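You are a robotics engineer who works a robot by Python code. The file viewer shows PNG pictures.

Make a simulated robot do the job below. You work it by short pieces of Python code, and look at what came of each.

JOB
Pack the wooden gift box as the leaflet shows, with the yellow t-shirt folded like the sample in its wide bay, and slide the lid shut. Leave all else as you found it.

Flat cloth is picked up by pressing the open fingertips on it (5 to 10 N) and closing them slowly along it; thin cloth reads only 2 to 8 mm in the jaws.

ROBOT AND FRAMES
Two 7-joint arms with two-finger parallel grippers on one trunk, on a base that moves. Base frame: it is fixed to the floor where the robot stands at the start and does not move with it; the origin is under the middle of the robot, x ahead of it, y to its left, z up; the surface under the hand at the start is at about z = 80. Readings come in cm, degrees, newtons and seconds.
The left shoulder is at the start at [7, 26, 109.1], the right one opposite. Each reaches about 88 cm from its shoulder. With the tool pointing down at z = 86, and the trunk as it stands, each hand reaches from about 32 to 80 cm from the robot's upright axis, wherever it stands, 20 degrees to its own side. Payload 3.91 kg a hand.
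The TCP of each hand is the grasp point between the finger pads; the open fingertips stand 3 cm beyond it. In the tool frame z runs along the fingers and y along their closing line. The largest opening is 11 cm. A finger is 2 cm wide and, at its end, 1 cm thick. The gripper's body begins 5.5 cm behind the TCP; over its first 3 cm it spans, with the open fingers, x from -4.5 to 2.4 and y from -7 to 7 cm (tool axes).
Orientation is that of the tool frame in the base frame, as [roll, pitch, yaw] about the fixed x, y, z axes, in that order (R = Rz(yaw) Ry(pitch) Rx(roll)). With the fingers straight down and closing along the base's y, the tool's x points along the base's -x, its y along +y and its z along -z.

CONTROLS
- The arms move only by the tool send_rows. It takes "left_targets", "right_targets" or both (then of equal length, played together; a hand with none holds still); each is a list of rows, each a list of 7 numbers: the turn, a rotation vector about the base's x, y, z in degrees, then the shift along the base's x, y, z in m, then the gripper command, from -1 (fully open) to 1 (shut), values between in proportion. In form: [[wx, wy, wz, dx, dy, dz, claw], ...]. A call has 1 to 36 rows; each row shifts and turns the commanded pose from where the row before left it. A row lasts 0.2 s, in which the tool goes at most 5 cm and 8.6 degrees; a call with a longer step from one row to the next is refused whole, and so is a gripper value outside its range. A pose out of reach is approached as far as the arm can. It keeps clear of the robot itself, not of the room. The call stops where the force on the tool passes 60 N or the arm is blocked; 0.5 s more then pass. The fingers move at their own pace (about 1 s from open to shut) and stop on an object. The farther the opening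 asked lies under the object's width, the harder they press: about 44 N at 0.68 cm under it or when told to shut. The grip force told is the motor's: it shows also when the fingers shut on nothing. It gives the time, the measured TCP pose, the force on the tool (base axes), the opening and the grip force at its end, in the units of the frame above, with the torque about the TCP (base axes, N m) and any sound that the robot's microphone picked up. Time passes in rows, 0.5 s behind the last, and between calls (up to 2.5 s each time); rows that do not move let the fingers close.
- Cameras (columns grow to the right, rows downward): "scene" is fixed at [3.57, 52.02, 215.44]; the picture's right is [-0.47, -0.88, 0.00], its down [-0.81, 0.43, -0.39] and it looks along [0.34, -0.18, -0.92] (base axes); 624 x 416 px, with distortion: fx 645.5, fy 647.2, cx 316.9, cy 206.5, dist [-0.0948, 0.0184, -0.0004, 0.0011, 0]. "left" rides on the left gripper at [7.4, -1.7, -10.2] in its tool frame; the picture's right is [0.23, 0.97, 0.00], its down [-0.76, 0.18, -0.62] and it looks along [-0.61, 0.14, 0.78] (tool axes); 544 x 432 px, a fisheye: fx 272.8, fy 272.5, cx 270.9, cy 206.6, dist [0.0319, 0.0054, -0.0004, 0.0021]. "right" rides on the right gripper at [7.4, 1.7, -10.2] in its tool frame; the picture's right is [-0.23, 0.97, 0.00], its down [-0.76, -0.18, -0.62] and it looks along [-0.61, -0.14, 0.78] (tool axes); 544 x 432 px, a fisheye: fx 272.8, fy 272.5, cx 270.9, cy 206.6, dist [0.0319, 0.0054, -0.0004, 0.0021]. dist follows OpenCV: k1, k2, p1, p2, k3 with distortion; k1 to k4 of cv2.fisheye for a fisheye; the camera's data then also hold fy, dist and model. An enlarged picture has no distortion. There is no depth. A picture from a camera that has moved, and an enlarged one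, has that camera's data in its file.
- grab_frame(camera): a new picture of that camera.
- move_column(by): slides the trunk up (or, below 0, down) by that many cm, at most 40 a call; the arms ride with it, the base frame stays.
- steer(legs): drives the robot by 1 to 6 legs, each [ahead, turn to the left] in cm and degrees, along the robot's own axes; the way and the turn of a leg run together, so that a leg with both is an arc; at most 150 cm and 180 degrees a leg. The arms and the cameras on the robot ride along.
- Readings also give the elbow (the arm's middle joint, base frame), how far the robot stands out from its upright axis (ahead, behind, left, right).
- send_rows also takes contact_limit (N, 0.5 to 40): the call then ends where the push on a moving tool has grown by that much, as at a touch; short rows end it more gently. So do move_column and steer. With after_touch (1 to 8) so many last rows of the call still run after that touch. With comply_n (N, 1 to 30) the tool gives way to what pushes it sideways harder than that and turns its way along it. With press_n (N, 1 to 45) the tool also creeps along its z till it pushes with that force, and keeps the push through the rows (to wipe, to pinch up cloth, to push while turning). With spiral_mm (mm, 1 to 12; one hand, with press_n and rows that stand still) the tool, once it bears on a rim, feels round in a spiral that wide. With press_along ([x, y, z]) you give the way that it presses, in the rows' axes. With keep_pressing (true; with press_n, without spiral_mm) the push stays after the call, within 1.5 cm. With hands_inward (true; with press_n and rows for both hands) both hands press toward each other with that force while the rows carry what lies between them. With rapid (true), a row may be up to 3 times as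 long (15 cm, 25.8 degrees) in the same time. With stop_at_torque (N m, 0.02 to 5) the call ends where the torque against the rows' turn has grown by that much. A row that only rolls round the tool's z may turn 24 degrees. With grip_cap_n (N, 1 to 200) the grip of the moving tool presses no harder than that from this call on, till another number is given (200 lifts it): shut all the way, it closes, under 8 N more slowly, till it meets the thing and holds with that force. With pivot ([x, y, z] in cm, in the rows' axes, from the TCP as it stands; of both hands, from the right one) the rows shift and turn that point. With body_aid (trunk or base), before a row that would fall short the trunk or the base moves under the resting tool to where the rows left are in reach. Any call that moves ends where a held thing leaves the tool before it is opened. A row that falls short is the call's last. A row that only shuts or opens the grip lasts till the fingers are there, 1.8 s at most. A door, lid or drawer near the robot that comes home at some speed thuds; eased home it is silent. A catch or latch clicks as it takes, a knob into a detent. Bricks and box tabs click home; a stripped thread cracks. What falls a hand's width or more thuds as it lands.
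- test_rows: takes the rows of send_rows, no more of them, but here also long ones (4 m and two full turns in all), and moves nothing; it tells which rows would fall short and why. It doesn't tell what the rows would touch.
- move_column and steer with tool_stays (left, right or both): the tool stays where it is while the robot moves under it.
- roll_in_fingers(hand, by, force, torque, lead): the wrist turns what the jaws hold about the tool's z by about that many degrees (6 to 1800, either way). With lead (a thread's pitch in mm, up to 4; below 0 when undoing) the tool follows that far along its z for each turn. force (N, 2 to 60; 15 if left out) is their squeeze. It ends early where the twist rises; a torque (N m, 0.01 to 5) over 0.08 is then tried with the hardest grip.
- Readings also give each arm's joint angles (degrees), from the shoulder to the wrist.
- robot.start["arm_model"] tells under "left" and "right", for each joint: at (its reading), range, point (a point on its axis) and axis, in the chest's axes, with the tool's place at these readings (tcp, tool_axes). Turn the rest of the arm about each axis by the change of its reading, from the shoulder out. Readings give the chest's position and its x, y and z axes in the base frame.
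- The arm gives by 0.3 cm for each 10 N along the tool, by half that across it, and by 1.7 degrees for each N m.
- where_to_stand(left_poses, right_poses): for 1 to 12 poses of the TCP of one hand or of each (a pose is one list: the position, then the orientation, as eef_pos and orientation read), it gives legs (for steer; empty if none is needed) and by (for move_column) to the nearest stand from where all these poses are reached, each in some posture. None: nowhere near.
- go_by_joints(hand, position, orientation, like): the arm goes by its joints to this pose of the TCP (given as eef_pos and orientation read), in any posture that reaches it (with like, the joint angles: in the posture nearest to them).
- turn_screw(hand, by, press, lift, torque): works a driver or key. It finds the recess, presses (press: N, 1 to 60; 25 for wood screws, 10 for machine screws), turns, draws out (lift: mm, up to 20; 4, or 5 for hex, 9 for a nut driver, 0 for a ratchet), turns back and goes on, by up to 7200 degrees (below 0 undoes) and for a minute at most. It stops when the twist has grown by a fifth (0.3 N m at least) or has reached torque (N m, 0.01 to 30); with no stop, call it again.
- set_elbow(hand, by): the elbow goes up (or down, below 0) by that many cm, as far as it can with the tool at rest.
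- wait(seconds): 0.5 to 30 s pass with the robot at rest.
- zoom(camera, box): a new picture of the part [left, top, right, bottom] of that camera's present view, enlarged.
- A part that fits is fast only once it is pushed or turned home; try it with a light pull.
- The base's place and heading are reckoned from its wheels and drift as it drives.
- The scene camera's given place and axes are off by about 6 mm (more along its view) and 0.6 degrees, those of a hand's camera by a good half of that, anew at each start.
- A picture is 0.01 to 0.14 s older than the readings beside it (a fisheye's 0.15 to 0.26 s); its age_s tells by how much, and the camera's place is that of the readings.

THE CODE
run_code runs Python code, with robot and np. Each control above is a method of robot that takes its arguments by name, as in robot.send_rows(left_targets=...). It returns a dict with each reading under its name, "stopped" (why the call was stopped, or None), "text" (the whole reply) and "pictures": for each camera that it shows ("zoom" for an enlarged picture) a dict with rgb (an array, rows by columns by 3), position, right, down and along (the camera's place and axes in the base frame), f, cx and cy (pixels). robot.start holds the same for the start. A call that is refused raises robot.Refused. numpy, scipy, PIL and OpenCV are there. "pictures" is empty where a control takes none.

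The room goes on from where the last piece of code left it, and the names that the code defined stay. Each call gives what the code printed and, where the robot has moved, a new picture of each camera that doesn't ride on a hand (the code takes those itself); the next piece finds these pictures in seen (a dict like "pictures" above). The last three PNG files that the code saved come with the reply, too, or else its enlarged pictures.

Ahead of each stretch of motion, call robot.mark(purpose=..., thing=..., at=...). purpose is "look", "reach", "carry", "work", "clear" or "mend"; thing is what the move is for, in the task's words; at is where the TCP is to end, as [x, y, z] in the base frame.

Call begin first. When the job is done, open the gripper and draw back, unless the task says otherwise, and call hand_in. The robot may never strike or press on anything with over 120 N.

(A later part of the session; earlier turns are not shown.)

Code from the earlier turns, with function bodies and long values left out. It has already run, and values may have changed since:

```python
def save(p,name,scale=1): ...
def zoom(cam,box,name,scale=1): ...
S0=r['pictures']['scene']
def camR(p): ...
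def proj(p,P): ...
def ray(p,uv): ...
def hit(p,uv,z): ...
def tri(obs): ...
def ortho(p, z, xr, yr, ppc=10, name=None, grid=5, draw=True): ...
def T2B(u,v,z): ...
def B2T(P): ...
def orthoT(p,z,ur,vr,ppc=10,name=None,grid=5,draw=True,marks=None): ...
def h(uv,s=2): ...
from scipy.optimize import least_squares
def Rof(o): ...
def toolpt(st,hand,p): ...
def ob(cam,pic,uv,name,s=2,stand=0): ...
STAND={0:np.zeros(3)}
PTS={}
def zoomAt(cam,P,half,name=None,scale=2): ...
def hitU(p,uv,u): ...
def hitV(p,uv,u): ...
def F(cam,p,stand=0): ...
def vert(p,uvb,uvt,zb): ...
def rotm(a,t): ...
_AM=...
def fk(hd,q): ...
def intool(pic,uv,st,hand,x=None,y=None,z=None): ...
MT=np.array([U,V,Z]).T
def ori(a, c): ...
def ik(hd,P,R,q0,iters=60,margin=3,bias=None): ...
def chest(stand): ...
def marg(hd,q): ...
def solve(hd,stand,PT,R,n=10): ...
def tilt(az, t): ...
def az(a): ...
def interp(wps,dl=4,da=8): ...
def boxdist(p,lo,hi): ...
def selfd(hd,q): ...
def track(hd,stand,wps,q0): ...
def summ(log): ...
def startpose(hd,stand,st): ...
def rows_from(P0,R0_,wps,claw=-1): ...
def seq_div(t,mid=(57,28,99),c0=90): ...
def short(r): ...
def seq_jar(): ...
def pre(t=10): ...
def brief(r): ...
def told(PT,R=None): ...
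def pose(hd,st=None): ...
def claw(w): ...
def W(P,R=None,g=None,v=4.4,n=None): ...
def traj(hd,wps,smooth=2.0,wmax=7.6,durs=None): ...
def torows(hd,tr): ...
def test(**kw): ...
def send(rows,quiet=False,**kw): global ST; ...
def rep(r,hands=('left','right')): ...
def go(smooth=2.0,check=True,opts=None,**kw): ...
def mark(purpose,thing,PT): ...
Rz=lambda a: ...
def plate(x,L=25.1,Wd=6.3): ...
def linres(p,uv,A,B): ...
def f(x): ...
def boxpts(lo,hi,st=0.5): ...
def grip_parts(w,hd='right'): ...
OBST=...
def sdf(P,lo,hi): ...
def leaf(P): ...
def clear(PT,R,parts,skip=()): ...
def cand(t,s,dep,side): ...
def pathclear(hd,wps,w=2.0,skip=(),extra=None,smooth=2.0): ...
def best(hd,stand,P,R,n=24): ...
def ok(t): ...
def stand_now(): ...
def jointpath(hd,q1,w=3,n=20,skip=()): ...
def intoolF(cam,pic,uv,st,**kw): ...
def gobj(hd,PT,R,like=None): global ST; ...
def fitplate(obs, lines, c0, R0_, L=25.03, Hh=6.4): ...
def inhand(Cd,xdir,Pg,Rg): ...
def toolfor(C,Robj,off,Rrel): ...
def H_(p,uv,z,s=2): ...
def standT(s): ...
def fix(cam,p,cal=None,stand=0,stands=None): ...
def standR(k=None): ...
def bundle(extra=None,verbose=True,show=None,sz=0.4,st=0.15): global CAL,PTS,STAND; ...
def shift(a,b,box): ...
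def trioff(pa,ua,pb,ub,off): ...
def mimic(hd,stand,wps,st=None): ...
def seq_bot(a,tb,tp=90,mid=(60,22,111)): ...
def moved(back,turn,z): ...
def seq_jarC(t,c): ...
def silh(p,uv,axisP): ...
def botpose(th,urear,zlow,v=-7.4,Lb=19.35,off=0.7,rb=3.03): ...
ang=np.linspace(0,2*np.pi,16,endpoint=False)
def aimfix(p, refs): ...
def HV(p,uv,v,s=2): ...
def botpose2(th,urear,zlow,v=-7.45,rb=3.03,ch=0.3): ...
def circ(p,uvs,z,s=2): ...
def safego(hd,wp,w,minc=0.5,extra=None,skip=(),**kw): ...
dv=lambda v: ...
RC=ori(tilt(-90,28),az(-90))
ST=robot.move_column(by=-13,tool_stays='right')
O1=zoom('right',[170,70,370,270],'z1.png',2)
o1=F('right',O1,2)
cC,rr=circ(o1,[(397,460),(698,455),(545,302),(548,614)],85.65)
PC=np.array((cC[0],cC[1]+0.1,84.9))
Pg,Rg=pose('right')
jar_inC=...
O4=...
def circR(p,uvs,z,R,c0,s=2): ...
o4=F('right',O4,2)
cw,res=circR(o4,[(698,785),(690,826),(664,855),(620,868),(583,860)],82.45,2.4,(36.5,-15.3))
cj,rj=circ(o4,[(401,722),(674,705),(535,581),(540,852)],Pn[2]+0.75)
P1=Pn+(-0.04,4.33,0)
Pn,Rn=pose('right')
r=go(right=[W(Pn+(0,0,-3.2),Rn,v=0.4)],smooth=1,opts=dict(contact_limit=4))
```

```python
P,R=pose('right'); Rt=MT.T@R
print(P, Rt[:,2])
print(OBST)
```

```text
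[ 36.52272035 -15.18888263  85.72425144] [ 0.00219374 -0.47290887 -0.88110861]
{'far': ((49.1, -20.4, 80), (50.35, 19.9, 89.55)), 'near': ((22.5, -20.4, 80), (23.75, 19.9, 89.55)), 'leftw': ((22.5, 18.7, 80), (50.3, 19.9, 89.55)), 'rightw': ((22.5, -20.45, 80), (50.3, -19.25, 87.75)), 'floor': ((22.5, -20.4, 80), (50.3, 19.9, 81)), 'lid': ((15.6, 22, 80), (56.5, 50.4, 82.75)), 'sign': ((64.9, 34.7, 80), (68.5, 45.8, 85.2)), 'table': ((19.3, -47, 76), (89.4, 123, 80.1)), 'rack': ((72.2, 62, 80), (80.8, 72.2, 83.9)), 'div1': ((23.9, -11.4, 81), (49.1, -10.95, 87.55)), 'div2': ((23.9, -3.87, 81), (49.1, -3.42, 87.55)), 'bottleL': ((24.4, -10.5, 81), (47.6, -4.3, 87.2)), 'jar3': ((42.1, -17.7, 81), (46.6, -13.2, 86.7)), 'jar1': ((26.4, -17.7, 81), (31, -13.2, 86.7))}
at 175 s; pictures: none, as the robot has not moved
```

```python
P,R=pose('right'); zt=(MT.T@R)[:,2]
Pe=P-zt*13
mark('clear','third jar',Pe)
send({'right':[[0,0,0,0,0,0,claw(5.3)]]})
r=go(right=[W(Pe,R,v=3.5)])
p=zoomAt('scene',T2B(36.5,-5,86),110,'a.png',2)
g=robot.grab_frame(camera='right')['pictures']['right']; save(g,'b.png',2)
```

```text
stopped: None | t 176.0 chest z 122.26
right T [ 36.54 -15.19  85.72] z [ 0.    -0.473 -0.881] x [-0.003 -0.881  0.473] F [-0.3 -0.5  0.7] M [ 0.05 -0.06  0.04] w 5.28 g 0.1 
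   q [35.0, 106.3, -88.4, 106.2, -44.2, -26.9, 16.6] el [ 22.  -5. 129.]
   left_mean force : [0.22, -0.1, -0.31]
   right_mean force : [-0.49, -0.07, 0.48]
   right joints allow a turn about the tool's z of : [160.0, -190.0]
stopped: None | t 177.7 chest z 122.26
right T [36.45 -9.05 97.15] z [ 0.002 -0.473 -0.881] x [-0.003 -0.881  0.473] F [-0.3  0.   0.2] M [-0.   -0.05  0.01] w 5.28 g 0.0 
   q [34.5, 116.9, -67.5, 126.0, -67.8, -22.8, 31.9] el [ 19.  -4. 135.]
   right joints allow a turn about the tool's z of : [140.0, -200.0]
at 178 s; pictures: scene, a.png, b.png
```

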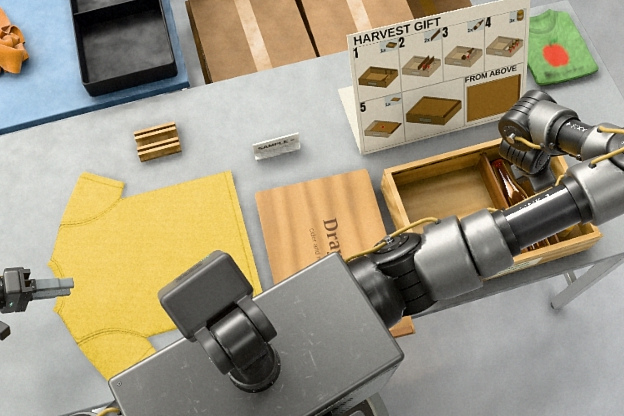

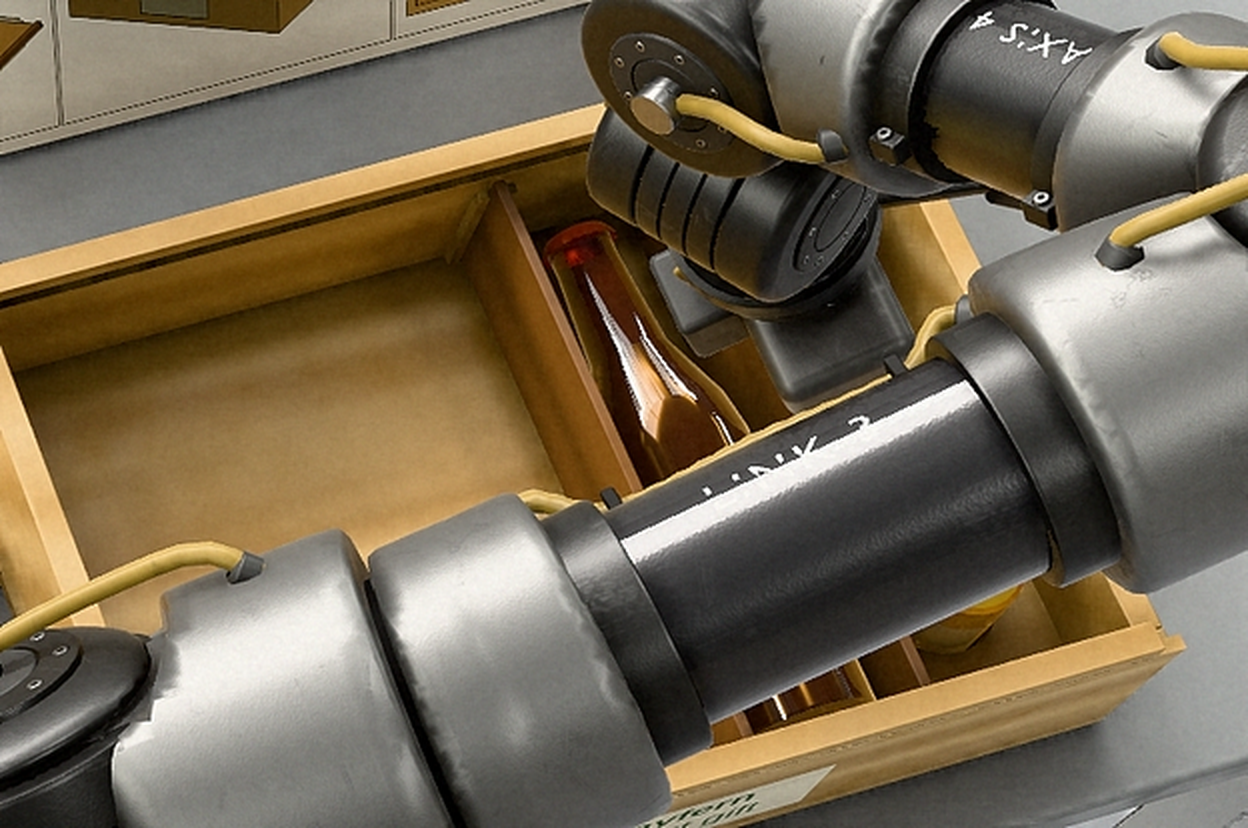

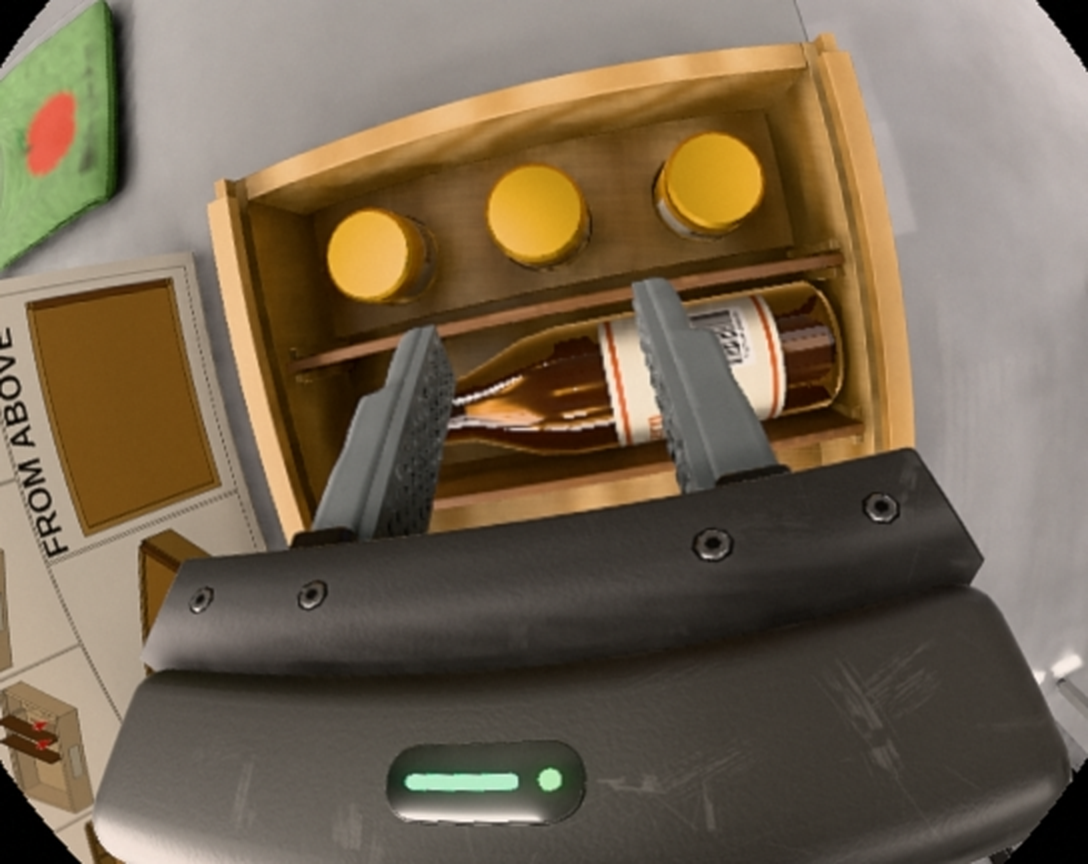

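```python
s0=F('scene',S0)
orthoT(s0,80.5,(15,80),(45,105),14,'a.png')
p=zoom('right',[0,0,110,160],'b.png',1)
p2=zoom('scene',[500,0,620,100],'c.png',2)
print(p['rgb'].shape)
```

```text
(544, 544, 3)
at 178 s; pictures: a.png, b.png, c.png
```

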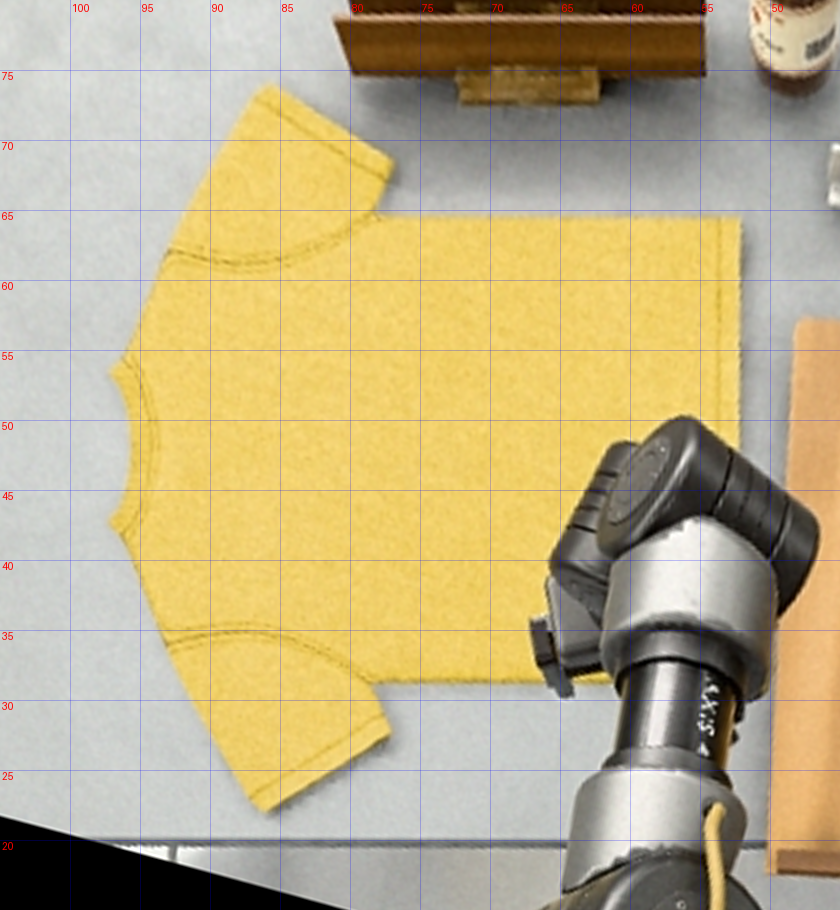

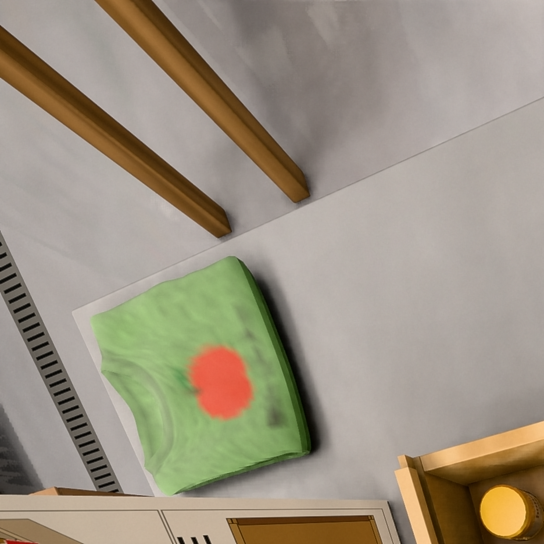

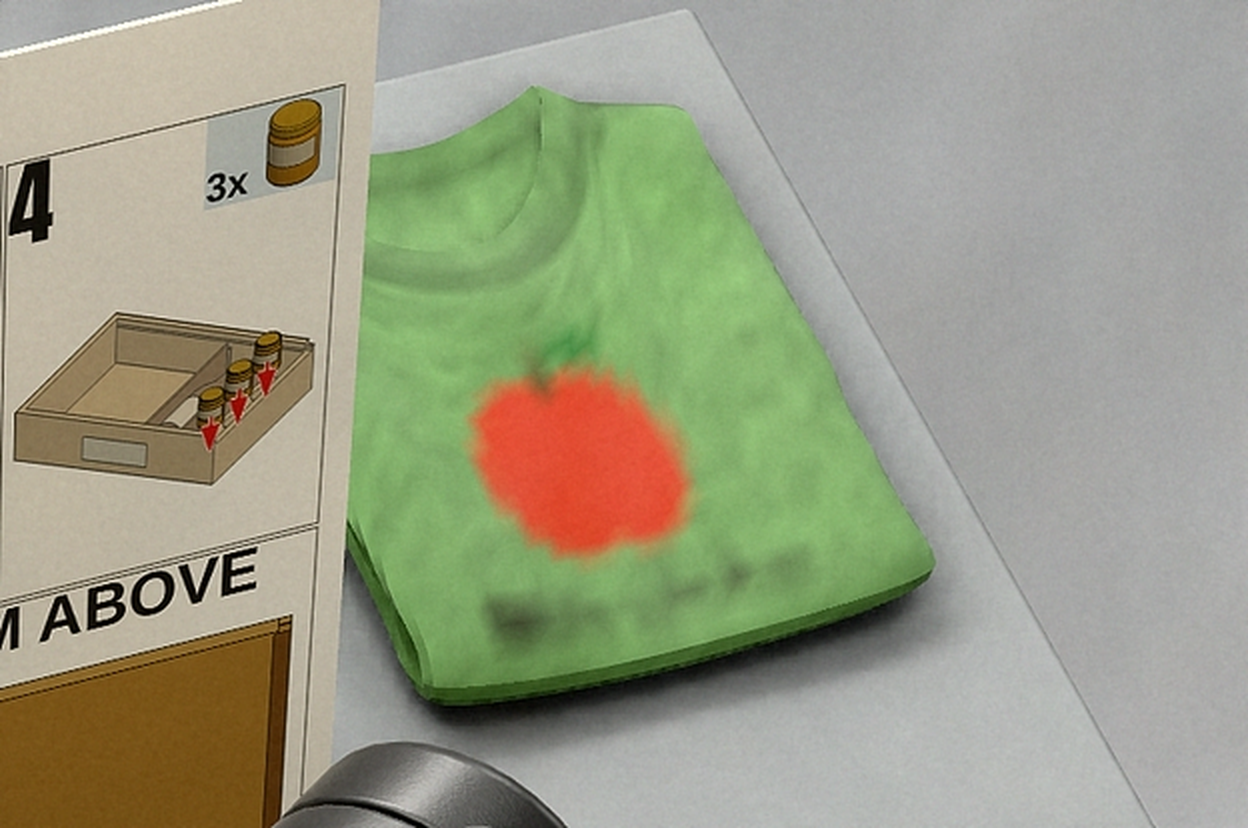

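```python
print(_AM['left']['rg'],_AM['right']['rg']); print(stand_now())
TIP=2.55; ZT=80.15
def Rcl(a,t,flip=False):
    # fingers lean by t toward azimuth a ; camera on the side of azimuth a (upper side), or opposite if flip
    c=np.array(az(a))*(-1 if flip else 1)
    return ori(tilt(a,t),c)
def tcp(tip,R): return np.array(tip,float)-TIP*(MT.T@R)[:,2]
def foldpath(p0,p1,a0,a1,t0,t1,flip=False,z1=1.6,hf=0.88,n=8,z0=0.2):
    p0=np.array(p0,float);p1=np.array(p1,float); r=np.linalg.norm(p1-p0)/2; out=[]
    for i in range(n+1):
        s=i/n; th=np.pi*s; k=1-0.10*np.sin(2*th)**2
        xy=(p0+p1)/2-(p1-p0)/2*np.cos(th)*k
        z=ZT+z0+(z1-z0)*s*s+hf*r*np.sin(th)*k-(z1-z0)*0.25*np.sin(th)
        R=Rcl(a0+(a1-a0)*s,t0+(t1-t0)*s,flip)
        out.append((tcp((*xy,z),R),R))
    return out
NL=foldpath((25.2,83.5),(52.5,83.5),212,148,0,40)
NR=foldpath((32.2,57),(45.5,57),180,180,0,40)
FL=foldpath((70.5,83.2),(42.5,83.2),-32,32,0,35,flip=True)
FR=foldpath((63.2,57),(49.8,57),0,0,0,35,flip=True)
up=lambda w,d=8:(w[0]+np.array([0,0,d]),w[1])
sn=stand_now()
for cz in (122.3,130,136):
    s=sn[:3]+(cz,)
    print(cz)
    for nm,hd,pth in (('NL','left',NL),('NR','right',NR),('FL','left',FL),('FR','right',FR)):
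        print(' ',nm,short(mimic(hd,s,[up(pth[0])]+pth)))
```

```text
[[ -66.  170.]
 [ -23.  147.]
 [-147.  147.]
 [   2.  144.]
 [ -84.   84.]
 [-115.  115.]
 [-172.  172.]] [[ -66.  170.]
 [ -23.  147.]
 [-147.  147.]
 [   2.  144.]
 [ -84.   84.]
 [-115.  115.]
 [-172.  172.]]
(np.float64(5.18902307378124), np.float64(53.94965639474117), np.float64(14.441681383960901), 122.26)
122.3
  NL left hand would fall short: row 1, 2, 3, 4, 5, 6, 7, 10 (row 1: joint 7 at its end (1 is at the shoulder); short by 7.2 cm and 25.0 degrees; another p
  NR right hand would fall short: row 1, 2, 3, 4, 5, 6, 7, 8, 9, 10 (row 1: joint 4 at its end (1 is at the shoulder); short by 54.2 cm and 75.0 degrees; a
  FL left hand would fall short: row 1, 2, 8, 9, 10 (row 1: joint 3 at its end (1 is at the shoulder); short by 1.1 cm and 2.0 degrees; another posture of 
  FR right hand would fall short: row 1, 2, 3, 4, 5, 6, 7, 8, 9, 10 (row 1: joint 1, 2 at its end (1 is at the shoulder); short by 24.3 cm and 31.0 degrees
130
  NL left hand would fall short: row 1, 2, 3, 4, 5, 6, 7, 9, 10 (row 1: joint 7 at its end (1 is at the shoulder); short by 6.6 cm and 21.0 degrees; anothe
  NR right hand would fall short: row 1, 2, 3, 4, 5, 6, 7, 8, 9, 10 (row 1: joint 2, 4 at its end (1 is at the shoulder); short by 53.0 cm and 73.0 degrees
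  FL left hand would fall short: row 1, 2, 3, 8, 9, 10 (row 1: joint 3 at its end (1 is at the shoulder); short by 2.5 cm and 5.0 degrees; another posture 
  FR right hand would fall short: row 1, 2, 3, 4, 5, 6, 7, 8, 9, 10 (row 1: joint 1, 2 at its end (1 is at the shoulder); short by 30.1 cm and 38.0 degrees
136
  NL left hand would fall short: row 1, 2, 3, 4, 9, 10 (row 1: joint 7 at its end (1 is at the shoulder); short by 5.9 cm and 16.0 degrees; the last pose i
  NR right hand would fall short: row 1, 2, 3, 4, 5, 6, 7, 8, 9, 10 (row 1: joint 2, 4 at its end (1 is at the shoulder); short by 53.0 cm and 72.0 degrees
  FL left hand would fall short: row 1, 2, 3, 9 (row 1: joint 3 at its end (1 is at the shoulder); short by 4.3 cm and 9.0 degrees; another posture of the 
  FR right hand would fall short: row 1, 2, 3, 4, 5, 6, 7, 8, 9, 10 (row 1: joint 1, 2 at its end (1 is at the shoulder); short by 35.4 cm and 45.0 degrees
at 178 s; pictures: scene
```

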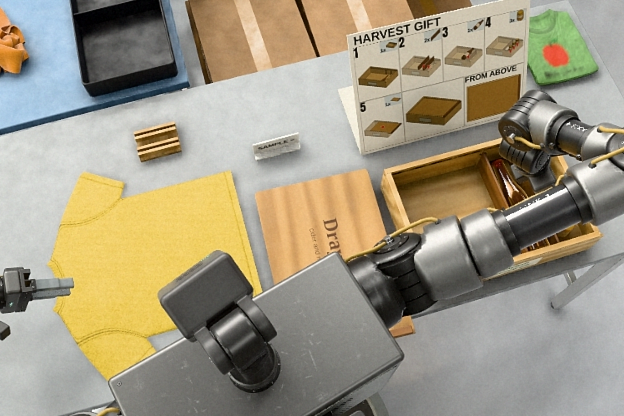

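```python
s=sn[:3]+(130,)
for nm,hd,pth in (('NL','left',NL),('NR','right',NR),('FL','left',FL),('FR','right',FR)):
    for i in (0,4,8):
        P,R=pth[i]
        print(nm,i,'cam-U',best(hd,s,P,R,16))
        print(nm,i,'cam+U',best(hd,s,P,R@np.diag([-1,-1,1]),16))
```

```text
NL 0 cam-U [(13, [70, 32, -123, 131, -66, -41, -157], [31, 106, 117]), (3, [-6, 30, -46, 132, 47, -112, 23], [0, 97, 96])]
NL 0 cam+U [(13, [70, 32, -123, 131, -66, -41, 23], [31, 106, 117])]
NL 4 cam-U [(14, [94, 22, -119, 107, -70, 14, 158], [37, 101, 131])]
NL 4 cam+U [(18, [97, 21, -123, 108, -66, 16, -21], [38, 101, 133])]
NL 8 cam-U [(3, [55, -11, -13, 15, -46, -112, 17], [38, 81, 111]), (3, [52, -16, -44, 16, 45, -112, -65], [37, 76, 110])]
NL 8 cam+U [(4, [52, -16, -44, 14, 46, -111, 115], [37, 76, 110])]
NR 0 cam-U [(17, [74, -6, -124, 116, -67, -28, -134], [51, 46, 118])]
NR 0 cam+U [(16, [74, -6, -124, 116, -68, -28, 46], [51, 46, 118])]
NR 4 cam-U []
NR 4 cam+U [(25, [83, 9, -116, 107, -59, 4, 20], [55, 37, 124])]
NR 8 cam-U [(7, [70, 5, -108, 61, -77, 30, 159], [53, 39, 116])]
NR 8 cam+U [(24, [77, 4, -123, 67, -60, 40, -10], [54, 40, 120])]
FL 0 cam-U []
FL 0 cam+U []
FL 4 cam-U [(12, [82, 26, -96, 98, -72, -23, 145], [36, 103, 124]), (5, [24, -4, -11, 104, 4, -110, -5], [24, 82, 97])]
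FL 4 cam+U [(26, [92, 23, -114, 100, -58, -17, -30], [37, 102, 130]), (3, [28, 4, -29, 102, 37, -112, 160], [25, 87, 98]), (3, [24, -16, 10, 102, -37, -112, -167], [25, 76, 98])]
FL 8 cam-U [(21, [38, 35, -96, 119, 29, -94, 80], [20, 104, 104]), (20, [15, 28, -50, 118, -41, -95, 110], [12, 99, 97])]
FL 8 cam+U [(21, [33, 35, -86, 119, 15, -94, -93], [18, 104, 103]), (21, [17, 29, -52, 118, -36, -94, -71], [13, 99, 98]), (3, [79, 0, -141, 116, -81, -54, 61], [42, 88, 120])]
FR 0 cam-U [(13, [29, -10, -4, 71, -32, -102, 54], [37, 42, 99]), (12, [71, 8, -97, 59, -72, -11, 155], [54, 37, 117]), (12, [35, -8, -32, 62, 64, -103, -18], [39, 43, 101])]
FR 0 cam+U [(17, [75, 7, -107, 61, -67, -5, -21], [54, 38, 119]), (12, [33, -11, 4, 64, -58, -103, -105], [39, 43, 100]), (9, [37, -9, -32, 57, 75, -103, 151], [40, 44, 102])]
FR 4 cam-U [(13, [90, 4, -126, 101, -61, -23, -159], [55, 40, 128]), (5, [32, 11, -64, 102, 53, -110, 24], [40, 31, 99])]
FR 4 cam+U [(18, [87, 6, -120, 100, -66, -25, 18], [55, 38, 126]), (7, [25, 8, -50, 104, 29, -108, -145], [36, 32, 97])]
FR 8 cam-U [(16, [36, 20, -88, 110, 11, -99, 89], [42, 26, 100]), (14, [20, 13, -55, 108, -51, -101, 119], [34, 28, 96]), (3, [79, -13, -136, 105, -81, -45, -123], [50, 49, 121])]
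FR 8 cam+U [(16, [28, 18, -73, 110, -17, -99, -78], [38, 26, 98]), (14, [45, 17, -106, 109, 44, -101, -107], [45, 29, 103]), (3, [79, -13, -136, 105, -81, -45, 57], [50, 49, 121])]
at 178 s; pictures: none, as the robot has not moved
```

```python
FL180=np.diag([-1,-1,1])
def follow(hd,stand,pth,q0):
    c,Rc=chest(stand); q=np.array(q0,float); ms=[]; qs=[]
    for P,R in pth:
        q,err=ik(hd,Rc.T@(T2B(*P)-c),Rc.T@R,q,bias=0.3,iters=40)
        ms.append(marg(hd,q) if err<0.2 else -err); qs.append(q.round())
    return min(ms),ms,qs
def mk(tn=35,tf=30,tf0=0):
    NL=foldpath((25.2,83.5),(52.5,83.5),212,148,0,tn,flip=True,n=4)
    NR=foldpath((32.2,57),(45.5,57),180,180,0,tn,flip=True,n=4)
    FL=foldpath((70.5,83.2),(42.5,83.2),-32,32,tf0,tf,n=4)
    FR=foldpath((63.2,57),(49.8,57),0,0,0,tf,n=4)
    return NL,NR,FL,FR
qL0=[80,25,-120,110,-65,-20,0]; qR0=[80,5,-120,100,-65,-10,20]
NL,NR,FL,FR=mk()
import time; t0=time.time()
for hdg in (14.4,5,-5):
  for u in (5.2,):
    for cz in (122,129,136):
        s=(u,53.9,hdg,cz)
        print(s,[round(follow(hd,s,p_,q)[0]) for hd,p_,q in (('left',NL,qL0),('right',NR,qR0),('left',FL,qL0),('right',FR,qR0))])
for u in (0,5,10):
  for v in (62,70):
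    for cz in (122,129,136):
        s=(u,v,0,cz)
        print(s,[round(follow(hd,s,p_,q)[0]) for hd,p_,q in (('left',NL,qL0),('right',NR,qR0),('left',FL,qL0),('right',FR,qR0))])
print(time.time()-t0)
```

```text
(5.2, 53.9, 14.4, 122) [-1, 14, -22, 7]
(5.2, 53.9, 14.4, 129) [-4, 14, -4, 6]
(5.2, 53.9, 14.4, 136) [-6, 14, -16, 6]
(5.2, 53.9, 5, 122) [-4, 9, 0, 8]
(5.2, 53.9, 5, 129) [3, 12, 3, 7]
(5.2, 53.9, 5, 136) [-2, 7, -19, 4]
(5.2, 53.9, -5, 122) [-6, -1, -2, -1]
(5.2, 53.9, -5, 129) [-2, -3, -1, -6]
(5.2, 53.9, -5, 136) [6, -3, 3, -4]
(0, 62, 0, 122) [-2, 15, -1, 12]
(0, 62, 0, 129) [-3, 7, -3, 6]
(0, 62, 0, 136) [-6, -3, -16, -2]
(0, 70, 0, 122) [-5, 13, -2, 14]
(0, 70, 0, 129) [-6, 14, -4, 17]
(0, 70, 0, 136) [-9, 3, -6, 3]
(5, 62, 0, 122) [-5, 15, 0, 10]
(5, 62, 0, 129) [0, 14, -1, 9]
(5, 62, 0, 136) [-1, 12, -4, 11]
(5, 70, 0, 122) [-2, 6, 4, 11]
(5, 70, 0, 129) [0, 15, 3, 11]
(5, 70, 0, 136) [-4, 14, -2, 19]
(10, 62, 0, 122) [-7, 8, -2, 5]
(10, 62, 0, 129) [-3, 11, -3, 4]
(10, 62, 0, 136) [6, 12, -2, 5]
(10, 70, 0, 122) [-4, -1, -2, 6]
(10, 70, 0, 129) [-1, 11, -2, 5]
(10, 70, 0, 136) [6, 13, -1, 14]
2.29988694190979
at 178 s; pictures: none, as the robot has not moved
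```

```python
for tn,tf in ((20,20),(30,30)):
  NL,NR,FL,FR=mk(tn,tf)
  print('tilt',tn,tf)
  for s3 in ((5.2,53.9,5),(5.2,53.9,0),(8,62,0),(8,66,0),(10,66,0),(12,66,0)):
    for cz in (118,124,130,136):
        s=s3+(cz,)
        o=[follow(hd,s,p_,q) for hd,p_,q in (('left',NL,qL0),('right',NR,qR0),('left',FL,qL0),('right',FR,qR0))]
        print(s,'NL',np.round(o[0][1]).astype(int),'NR',round(o[1][0]),'FL',np.round(o[2][1]).astype(int),'FR',round(o[3][0]))
```

```text
tilt 20 20
(5.2, 53.9, 5, 118) NL [-6 -4 10 13 11] NR 8 FL [17 15 15 10  4] FR 14
(5.2, 53.9, 5, 124) NL [-2 -2 13 14 11] NR 10 FL [21 15 16 14 10] FR 12
(5.2, 53.9, 5, 130) NL [ 7  4 15 14 11] NR 12 FL [ 0 18 16 15 11] FR 12
(5.2, 53.9, 5, 136) NL [19 13 15 15 12] NR 13 FL [ -3  -3 -11 -17 -17] FR 4
(5.2, 53.9, 0, 118) NL [-7 -6  5 12 11] NR 6 FL [17 15 13  5 -1] FR 9
(5.2, 53.9, 0, 124) NL [-3 -4  8 13 11] NR 7 FL [20 16 14 10  8] FR 6
(5.2, 53.9, 0, 130) NL [ 5 -1 13 14 12] NR 9 FL [25 17 16 14 10] FR 0
(5.2, 53.9, 0, 136) NL [17 10 14 14 13] NR 10 FL [ 0 23 18 17 14] FR -2
(8, 62, 0, 118) NL [-8 -8 -1 17 14] NR 6 FL [17 16 16  0 -2] FR 14
(8, 62, 0, 124) NL [-5 -5  3 17 13] NR 13 FL [19 16 16  6  6] FR 13
(8, 62, 0, 130) NL [ 3 -2  8 16 13] NR 13 FL [22 17 16 13  7] FR 12
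(8, 62, 0, 136) NL [13  7 16 16 13] NR 13 FL [22 17 16 13  8] FR 14
(8, 66, 0, 118) NL [-7 -7  0 20 14] NR -1 FL [17 16 17  3  0] FR 15
(8, 66, 0, 124) NL [-4 -5  4 17 14] NR 9 FL [19 17 16  8  8] FR 13
(8, 66, 0, 130) NL [ 5 -2 10 17 13] NR 13 FL [22 17 16 13  7] FR 13
(8, 66, 0, 136) NL [11  8 17 16 13] NR 14 FL [20 17 16 13  7] FR 16
(10, 66, 0, 118) NL [-8 -8 -2 20 15] NR -1 FL [17 17 17 -1 -2] FR 13
(10, 66, 0, 124) NL [-4 -6 -1 19 14] NR 6 FL [19 17 16  4  7] FR 12
(10, 66, 0, 130) NL [ 3 -3  6 17 14] NR 12 FL [22 17 16 12  5] FR 12
(10, 66, 0, 136) NL [ 9  6 14 16 13] NR 13 FL [26 18 16 12  5] FR 14
(12, 66, 0, 118) NL [-9 -9 -3 17 15] NR -2 FL [17 17 14 -2 -3] FR 9
(12, 66, 0, 124) NL [-5 -7 -2 20 15] NR 4 FL [19 17 16 -1  4] FR 11
(12, 66, 0, 130) NL [-1 -3  3 17 14] NR 11 FL [22 17 16  8  4] FR 11
(12, 66, 0, 136) NL [ 7  4 11 16 14] NR 11 FL [25 18 16 11  4] FR 12
tilt 30 30
(5.2, 53.9, 5, 118) NL [-6 -4 14 12  8] NR 8 FL [17 16 15  5 -1] FR 7
(5.2, 53.9, 5, 124) NL [-2 -2 15 12  7] NR 10 FL [21 16 16 10  0] FR 7
(5.2, 53.9, 5, 130) NL [ 7  5 14 12  6] NR 12 FL [ 0 19 17 13  4] FR 7
(5.2, 53.9, 5, 136) NL [19 15 15 13  5] NR 11 FL [ -3  -4 -12 -19   5] FR 4
(5.2, 53.9, 0, 118) NL [-7 -5  9 11  8] NR 6 FL [17 15 14 -1 -2] FR 5
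(5.2, 53.9, 0, 124) NL [-3 -3 12 12  8] NR 7 FL [20 17 15  6 -1] FR 6
(5.2, 53.9, 0, 130) NL [ 5  3 15 12  8] NR 8 FL [25 18 16 12  0] FR 0
(5.2, 53.9, 0, 136) NL [17 12 14 13  7] NR 0 FL [ 0 24 19 15  3] FR -2
(8, 62, 0, 118) NL [-8 -7  3 15 11] NR 6 FL [17 16 15 -2 -2] FR 8
(8, 62, 0, 124) NL [-5 -5  6 15 10] NR 13 FL [19 17 15  3 -2] FR 7
(8, 62, 0, 130) NL [ 3 -2 12 15 10] NR 13 FL [22 18 16 10 -2] FR 6
(8, 62, 0, 136) NL [13  8 16 15  8] NR 13 FL [22 19 16 10 -1] FR 9
(8, 66, 0, 118) NL [-7 -6  5 17 12] NR -1 FL [17 17 16 -1 -1] FR 9
(8, 66, 0, 124) NL [-4 -4  8 16 11] NR 9 FL [19 17 16  5 -1] FR 8
(8, 66, 0, 130) NL [ 5 -1 14 16  9] NR 13 FL [22 18 16 10 -1] FR 7
(8, 66, 0, 136) NL [11 10 17 15  8] NR 14 FL [20 19 16  9 -1] FR 13
(10, 66, 0, 118) NL [-8 -7  0 19 12] NR -1 FL [17 17 15 -2 -2] FR 8
(10, 66, 0, 124) NL [-4 -5  4 17 12] NR 6 FL [19 17 16  0 -1] FR 5
(10, 66, 0, 130) NL [ 3 -2 10 16 10] NR 12 FL [22 18 16  9 -3] FR 5
(10, 66, 0, 136) NL [ 9  7 17 15  9] NR 13 FL [26 19 16  8 -2] FR 6
(12, 66, 0, 118) NL [-9 -8 -2 20 13] NR -2 FL [17 17 10 -4 -3] FR 3
(12, 66, 0, 124) NL [-5 -6 -1 19 12] NR 4 FL [19 17 13 -2 -2] FR 3
(12, 66, 0, 130) NL [-1 -3  6 16 11] NR 11 FL [22 18 15  6 -3] FR 3
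(12, 66, 0, 136) NL [ 7  5 14 16 10] NR 11 FL [25 19 15  6 -2] FR 4
at 178 s; pictures: none, as the robot has not moved
```

```python
sA=(sn[0],sn[1],5,135)
NL=foldpath((25.2,83.5),(52.5,83.5),212,148,0,28,flip=True)
NR=foldpath((32.2,57),(45.5,57),180,180,0,28,flip=True)
def moved(hd,stand):
    c,Rc=chest(stand); c0,Rc0=chest(stand_now()); P,R=pose(hd)
    return B2T(Rc@(Rc0.T@(T2B(*P)-c0))+c),Rc@Rc0.T@R
for hd in ('left','right'):
    P,R=moved(hd,sA); print(hd,P.round(1),(MT.T@R)[:,2].round(2),(MT.T@R)[:,0].round(2))
Rd=lambda a:ori((0,0,-1),az(a))
apR=[(np.array([42,10,104]),Rd(-55)),(np.array([44,36,100]),Rd(-20)),(np.array([36,55,96]),Rd(0)),up(NR[0],6)]
apL=[(np.array([34,85,98]),Rd(60)),up(NL[0],6)]
print(mimic('right',sA,apR+NR)['text'][:400])
print(mimic('left',sA,apL+NL)['text'][:400])
for a in (0,30,90,120):
    print(a,short(mimic('left',sA,[(np.array([38,86,100]),Rd(a)),up(NL[0],6)]+NL)))
```

```text
left [ 48.2  84.8 105.8] [-0.14 -0.85 -0.5 ] [-0.99  0.16  0.  ]
right [ 25.7 -13.3 109.9] [-0.08 -0.47 -0.88] [-0.15 -0.87  0.47]
right hand would fall short: row 2, 3, 4, 5, 6, 7, 8, 9, 10, 11, 12, 13 (row 2: joint 1, 2 at its end (1 is at the shoulder); short by 8.8 cm and 12.0 degrees; another posture of the arm reaches the last pose; with body_aid the robot looks for a place from which the rows are in reach)
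every row is in reach
0 every row is in reach
30 every row is in reach
90 every row is in reach
120 every row is in reach
at 178 s; pictures: scene
```

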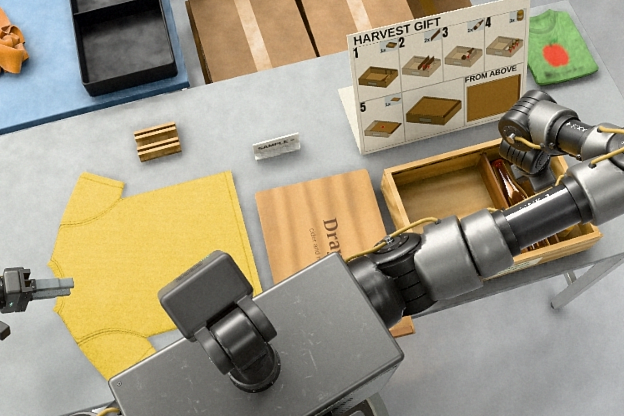

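```python
def jp2(hd,stand,q1,w=4,q0=None):
    c,Rc=chest(stand); q0=np.array(ST[hd+'_joint angles'] if q0 is None else q0); parts=grip_parts(w,hd)
    for s in np.linspace(0,1,11):
        q=q0+(np.array(q1)-q0)*s; p,R,pts,_=fk(hd,q); P=B2T(Rc@p+c)
        print(round(s,1),P.round(0),'el',B2T(Rc@pts[3]+c).round(0),clear(P,Rc@R,parts)[0],'self',round(selfd(hd,q)))
Pp=np.array([36,55,100.]); print(best('right',sA,Pp,Rd(0)))
q1=best('right',sA,Pp,Rd(0))[0][1]
jp2('right',sA,q1)
for ap in ([(np.array([45,0,98]),Rd(-70)),(np.array([52,25,96]),Rd(-40)),(np.array([46,50,96]),Rd(0))],
           [(np.array([40,0,96]),ori(tilt(0,25),az(-60))),(np.array([50,25,94]),ori(tilt(30,25),az(-20))),(np.array([44,50,96]),Rd(0))],
           [(np.array([36,10,96]),Rd(-55)),(np.array([40,36,94]),Rd(-20))]):
    print(short(mimic('right',sA,ap+[up(NR[0],6)]+NR)))
```

```text
[(16, [94, -7, -114, 124, -67, -11, 44], [51, 40, 136])]
0.0 [ 26. -14. 110.] el [ 10.  -7. 148.] (17.35, 'fing', 'near') self 30
0.1 [ 30.  -6. 102.] el [ 14.  -9. 141.] (10.6, 'fing', 'near') self 31
0.2 [35.  2. 97.] el [ 19.  -9. 134.] (8.39, 'fing', 'div2') self 32
0.3 [38. 12. 94.] el [ 26.  -7. 129.] (5.92, 'fing', 'leftw') self 30
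0.4 [41. 21. 93.] el [ 32.  -4. 126.] (1.04, 'fing', 'leftw') self 27
0.5 [43. 30. 94.] el [ 39.   1. 124.] (8.16, 'fing', 'lid') self 24
0.6 [43. 38. 95.] el [ 44.   8. 124.] (9.34, 'fing', 'lid') self 21
0.7 [42. 44. 97.] el [ 49.  15. 126.] (10.87, 'fing', 'lid') self 19
0.8 [40. 50. 98.] el [ 51.  23. 129.] (12.35, 'fing', 'lid') self 17
0.9 [38. 53. 99.] el [ 52.  31. 132.] (13.56, 'fing', 'lid') self 15
1.0 [ 36.  55. 100.] el [ 51.  39. 136.] (14.57, 'fing', 'lid') self 11
every row is in reach
every row is in reach
every row is in reach
at 178 s; pictures: scene
```

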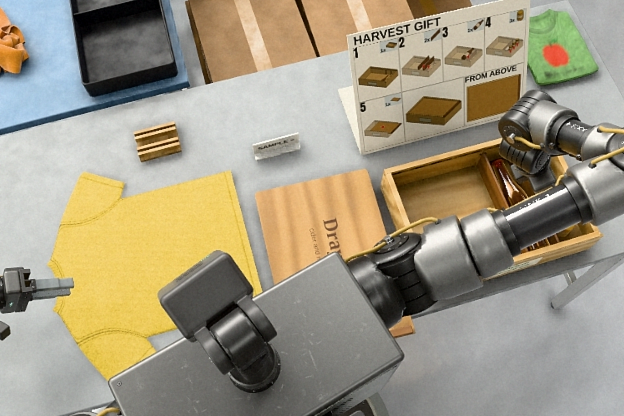

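```python
mark('reach','yellow t-shirt',(33,57,96))
ST=robot.move_column(by=12.7)
ST=robot.steer(legs=[[0,-9.4]]); rep(ST); print(stand_now())
STAND[3]=np.array(STAND[2]).copy() if not isinstance(STAND,list) else None
print(type(STAND),STAND)
```

```text
stopped: None | t 181.5 chest z 135.01
left T [ 48.15  84.67 105.8 ] z [-0.138 -0.852 -0.506] x [-0.987  0.161 -0.001] F [ 0.1 -0.6 -0.5] M [0.02 0.01 0.02] w 2.9 g 0.0 
   q [65.1, 58.5, -77.6, 94.9, -58.5, 42.1, 116.6] el [ 26. 114. 126.]
right T [ 25.55 -13.43 109.79] z [-0.077 -0.467 -0.881] x [-0.149 -0.868  0.473] F [-0.4 -0.2  0.3] M [ 0.02 -0.07  0.02] w 5.28 g 0.1 
   q [35.7, 116.6, -68.0, 125.9, -68.6, -22.9, 31.7] el [  8.  -6. 147.]
(np.float64(4.72836135273625), np.float64(54.253285692048166), np.float64(5.041681383960903), 135.01)
<class 'dict'> {0: array([0., 0., 0., 0., 0., 0.]), 1: array([ 0.91428666, -1.06205349, -0.16017999,  0.00637366, -0.29670896,
       -0.04981757]), 2: array([ 1.12334016, -1.23680561, -0.15831862,  0.09911441, -0.10994414,
        0.0804886 ]), 3: array([ 1.12334016, -1.23680561, -0.15831862,  0.09911441, -0.10994414,
        0.0804886 ])}
at 181 s; pictures: scene
```

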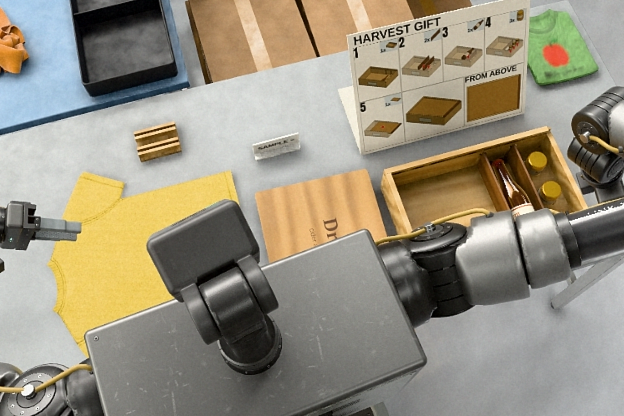

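```python
CUR=3
wR=[W((36,10,98),Rd(-55),claw(4.5)),W((40,36,96),Rd(-20)),W((33.5,56.5,94),Rd(0))]
wL=[W((42,85,102),ori(tilt(-95,35),az(140)),claw(5)),W((33,84.5,98),Rd(75)),W((26.5,83.7,94),Rd(32))]
print(pathclear('right',wR,5))
print(test(left=wL+[W(*NL[0])],right=wR+[W(*NR[0])]))
r=go(left=wL,right=wR)
gl=robot.grab_frame(camera='left')['pictures']['left']; gr=robot.grab_frame(camera='right')['pictures']['right']
save(gl,'a.png',2); save(gr,'b.png',2)
```

```text
(20, [((4.8, 'fing', 'leftw'), 11), ((5.13, 'fing', 'leftw'), 10), ((5.62, 'fing', 'leftw'), 9)])
left hand would fall short: row 3 (row 3: joint 3, 4 at its end (1 is at the shoulder); short by 3.2 cm and 18.0 degrees; another posture of the arm reaches the last pose; with body_aid the robot looks for a place from which the rows are in reach)
NOT SENT: left hand would fall short: row 22, 24 (row 22: joint 3, 4 at its end (1 is at the shoulder); short by 0.6 cm and 3.0 degrees; the last pose is in reach with the trunk moved by 5.0 cm; with body_aid the robot looks for a place from which the rows are in reach)
at 181 s; pictures: scene, a.png, b.png
```

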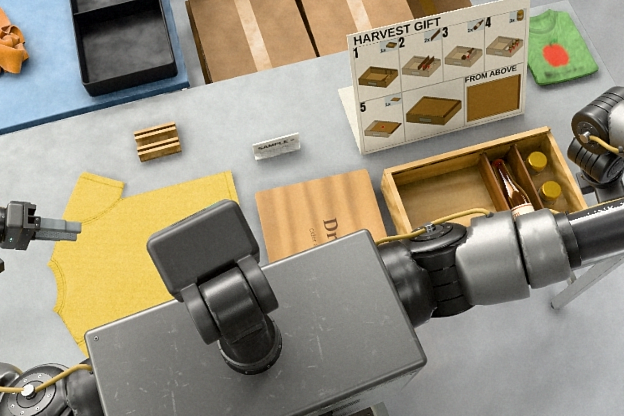

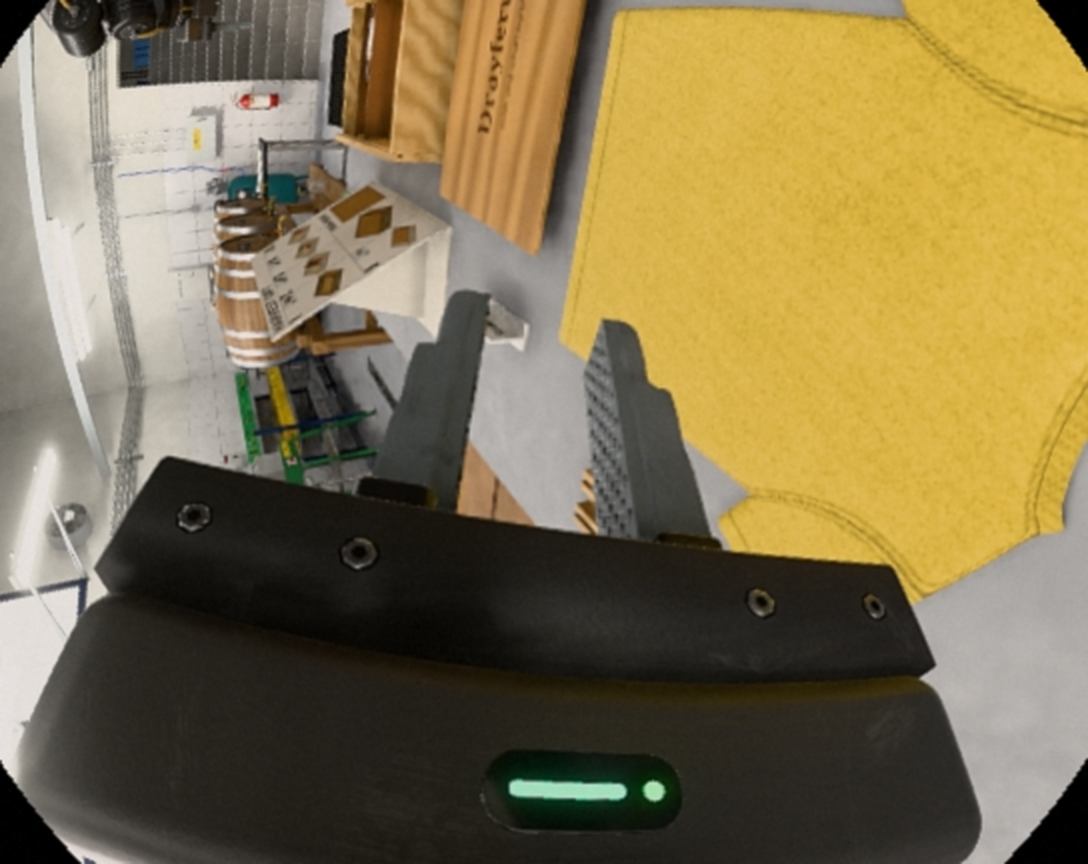

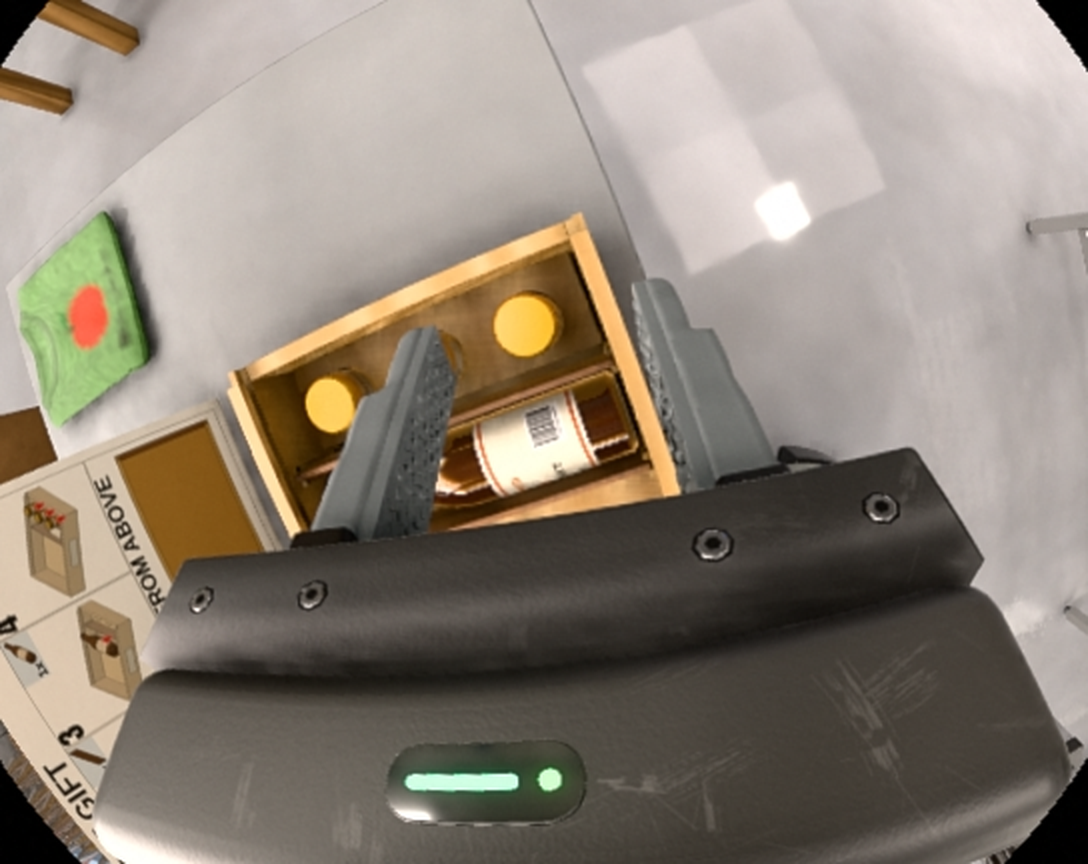

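```python
gl0,gr0=gl,gr
for nm,uv in (('shNhem',(618,12)),('shFhem',(560,342)),('shNpit',(905,18)),('shFpit',(745,494))):
    print(nm,B2T(PTS[nm]).round(1),B2T(hit(F('left',gl0,3),h(uv,2),80.4)).round(1))
for nm,uv in (('bFRo',(230,372)),('bNRo',(582,213))):
    print(nm,B2T(PTS[nm]).round(1),proj(F('right',gr0,3),PTS[nm])*2)
wR=[W((36,10,98),Rd(-55),claw(4.5)),W((40,36,96),Rd(-20)),W((33.0,56.5,89),Rd(0))]
wL=[W((42,85,100),ori(tilt(-95,35),az(140)),claw(5)),W((35,84.5,94),Rd(75)),W((26.5,83.7,88),Rd(32))]
t=test(left=wL+[W(*a) for a in NL],right=wR+[W(*a) for a in NR]); print(t)
if 'every row' in t:
    r=go(left=wL,right=wR)
    gl=robot.grab_frame(camera='left')['pictures']['left']; gr=robot.grab_frame(camera='right')['pictures']['right']
    save(gl,'a.png',2); save(gr,'b.png',2)
```

```text
shNhem [31.1 52.3 80.5] [31.3 51.6 80.4]
shFhem [64.4 52.1 80.5] [64.5 51.3 80.4]
shNpit [31.  78.5 80.3] [31.2 78.2 80.4]
shFpit [64.8 78.3 80.3] [65.1 77.6 80.4]
bFRo [ 50.4 -19.3  89.5] [[229.53986812 392.11013321]]
bNRo [ 22.5 -19.2  89.5] [[591.80503783 232.66424999]]
every row is in reach
stopped: None | t 186.9 chest z 135.01
left T [26.53 83.73 87.98] z [-0.  0. -1.] x [ 0.847  0.532 -0.   ] F [0.1 0.  0. ] M [-0.01  0.02  0.  ] w 4.99 g 0.1 
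   q [63.9, 41.7, -119.0, 135.3, -68.7, -46.2, 27.1] el [ 32. 107. 120.]
right T [33.   56.62 89.05] z [-0.001  0.005 -1.   ] x [ 1.    -0.003 -0.001] F [-0.2 -0.1  0.1] M [ 0.01 -0.04  0.  ] w 4.58 g 0.1 
   q [73.5, -8.9, -118.6, 111.1, -71.0, -24.6, 35.0] el [ 47.  42. 123.]
   left joints allow a turn about the tool's z of : [200.0, -140.0]
   right joints allow a turn about the tool's z of : [140.0, -210.0]
at 187 s; pictures: scene, a.png, b.png
```

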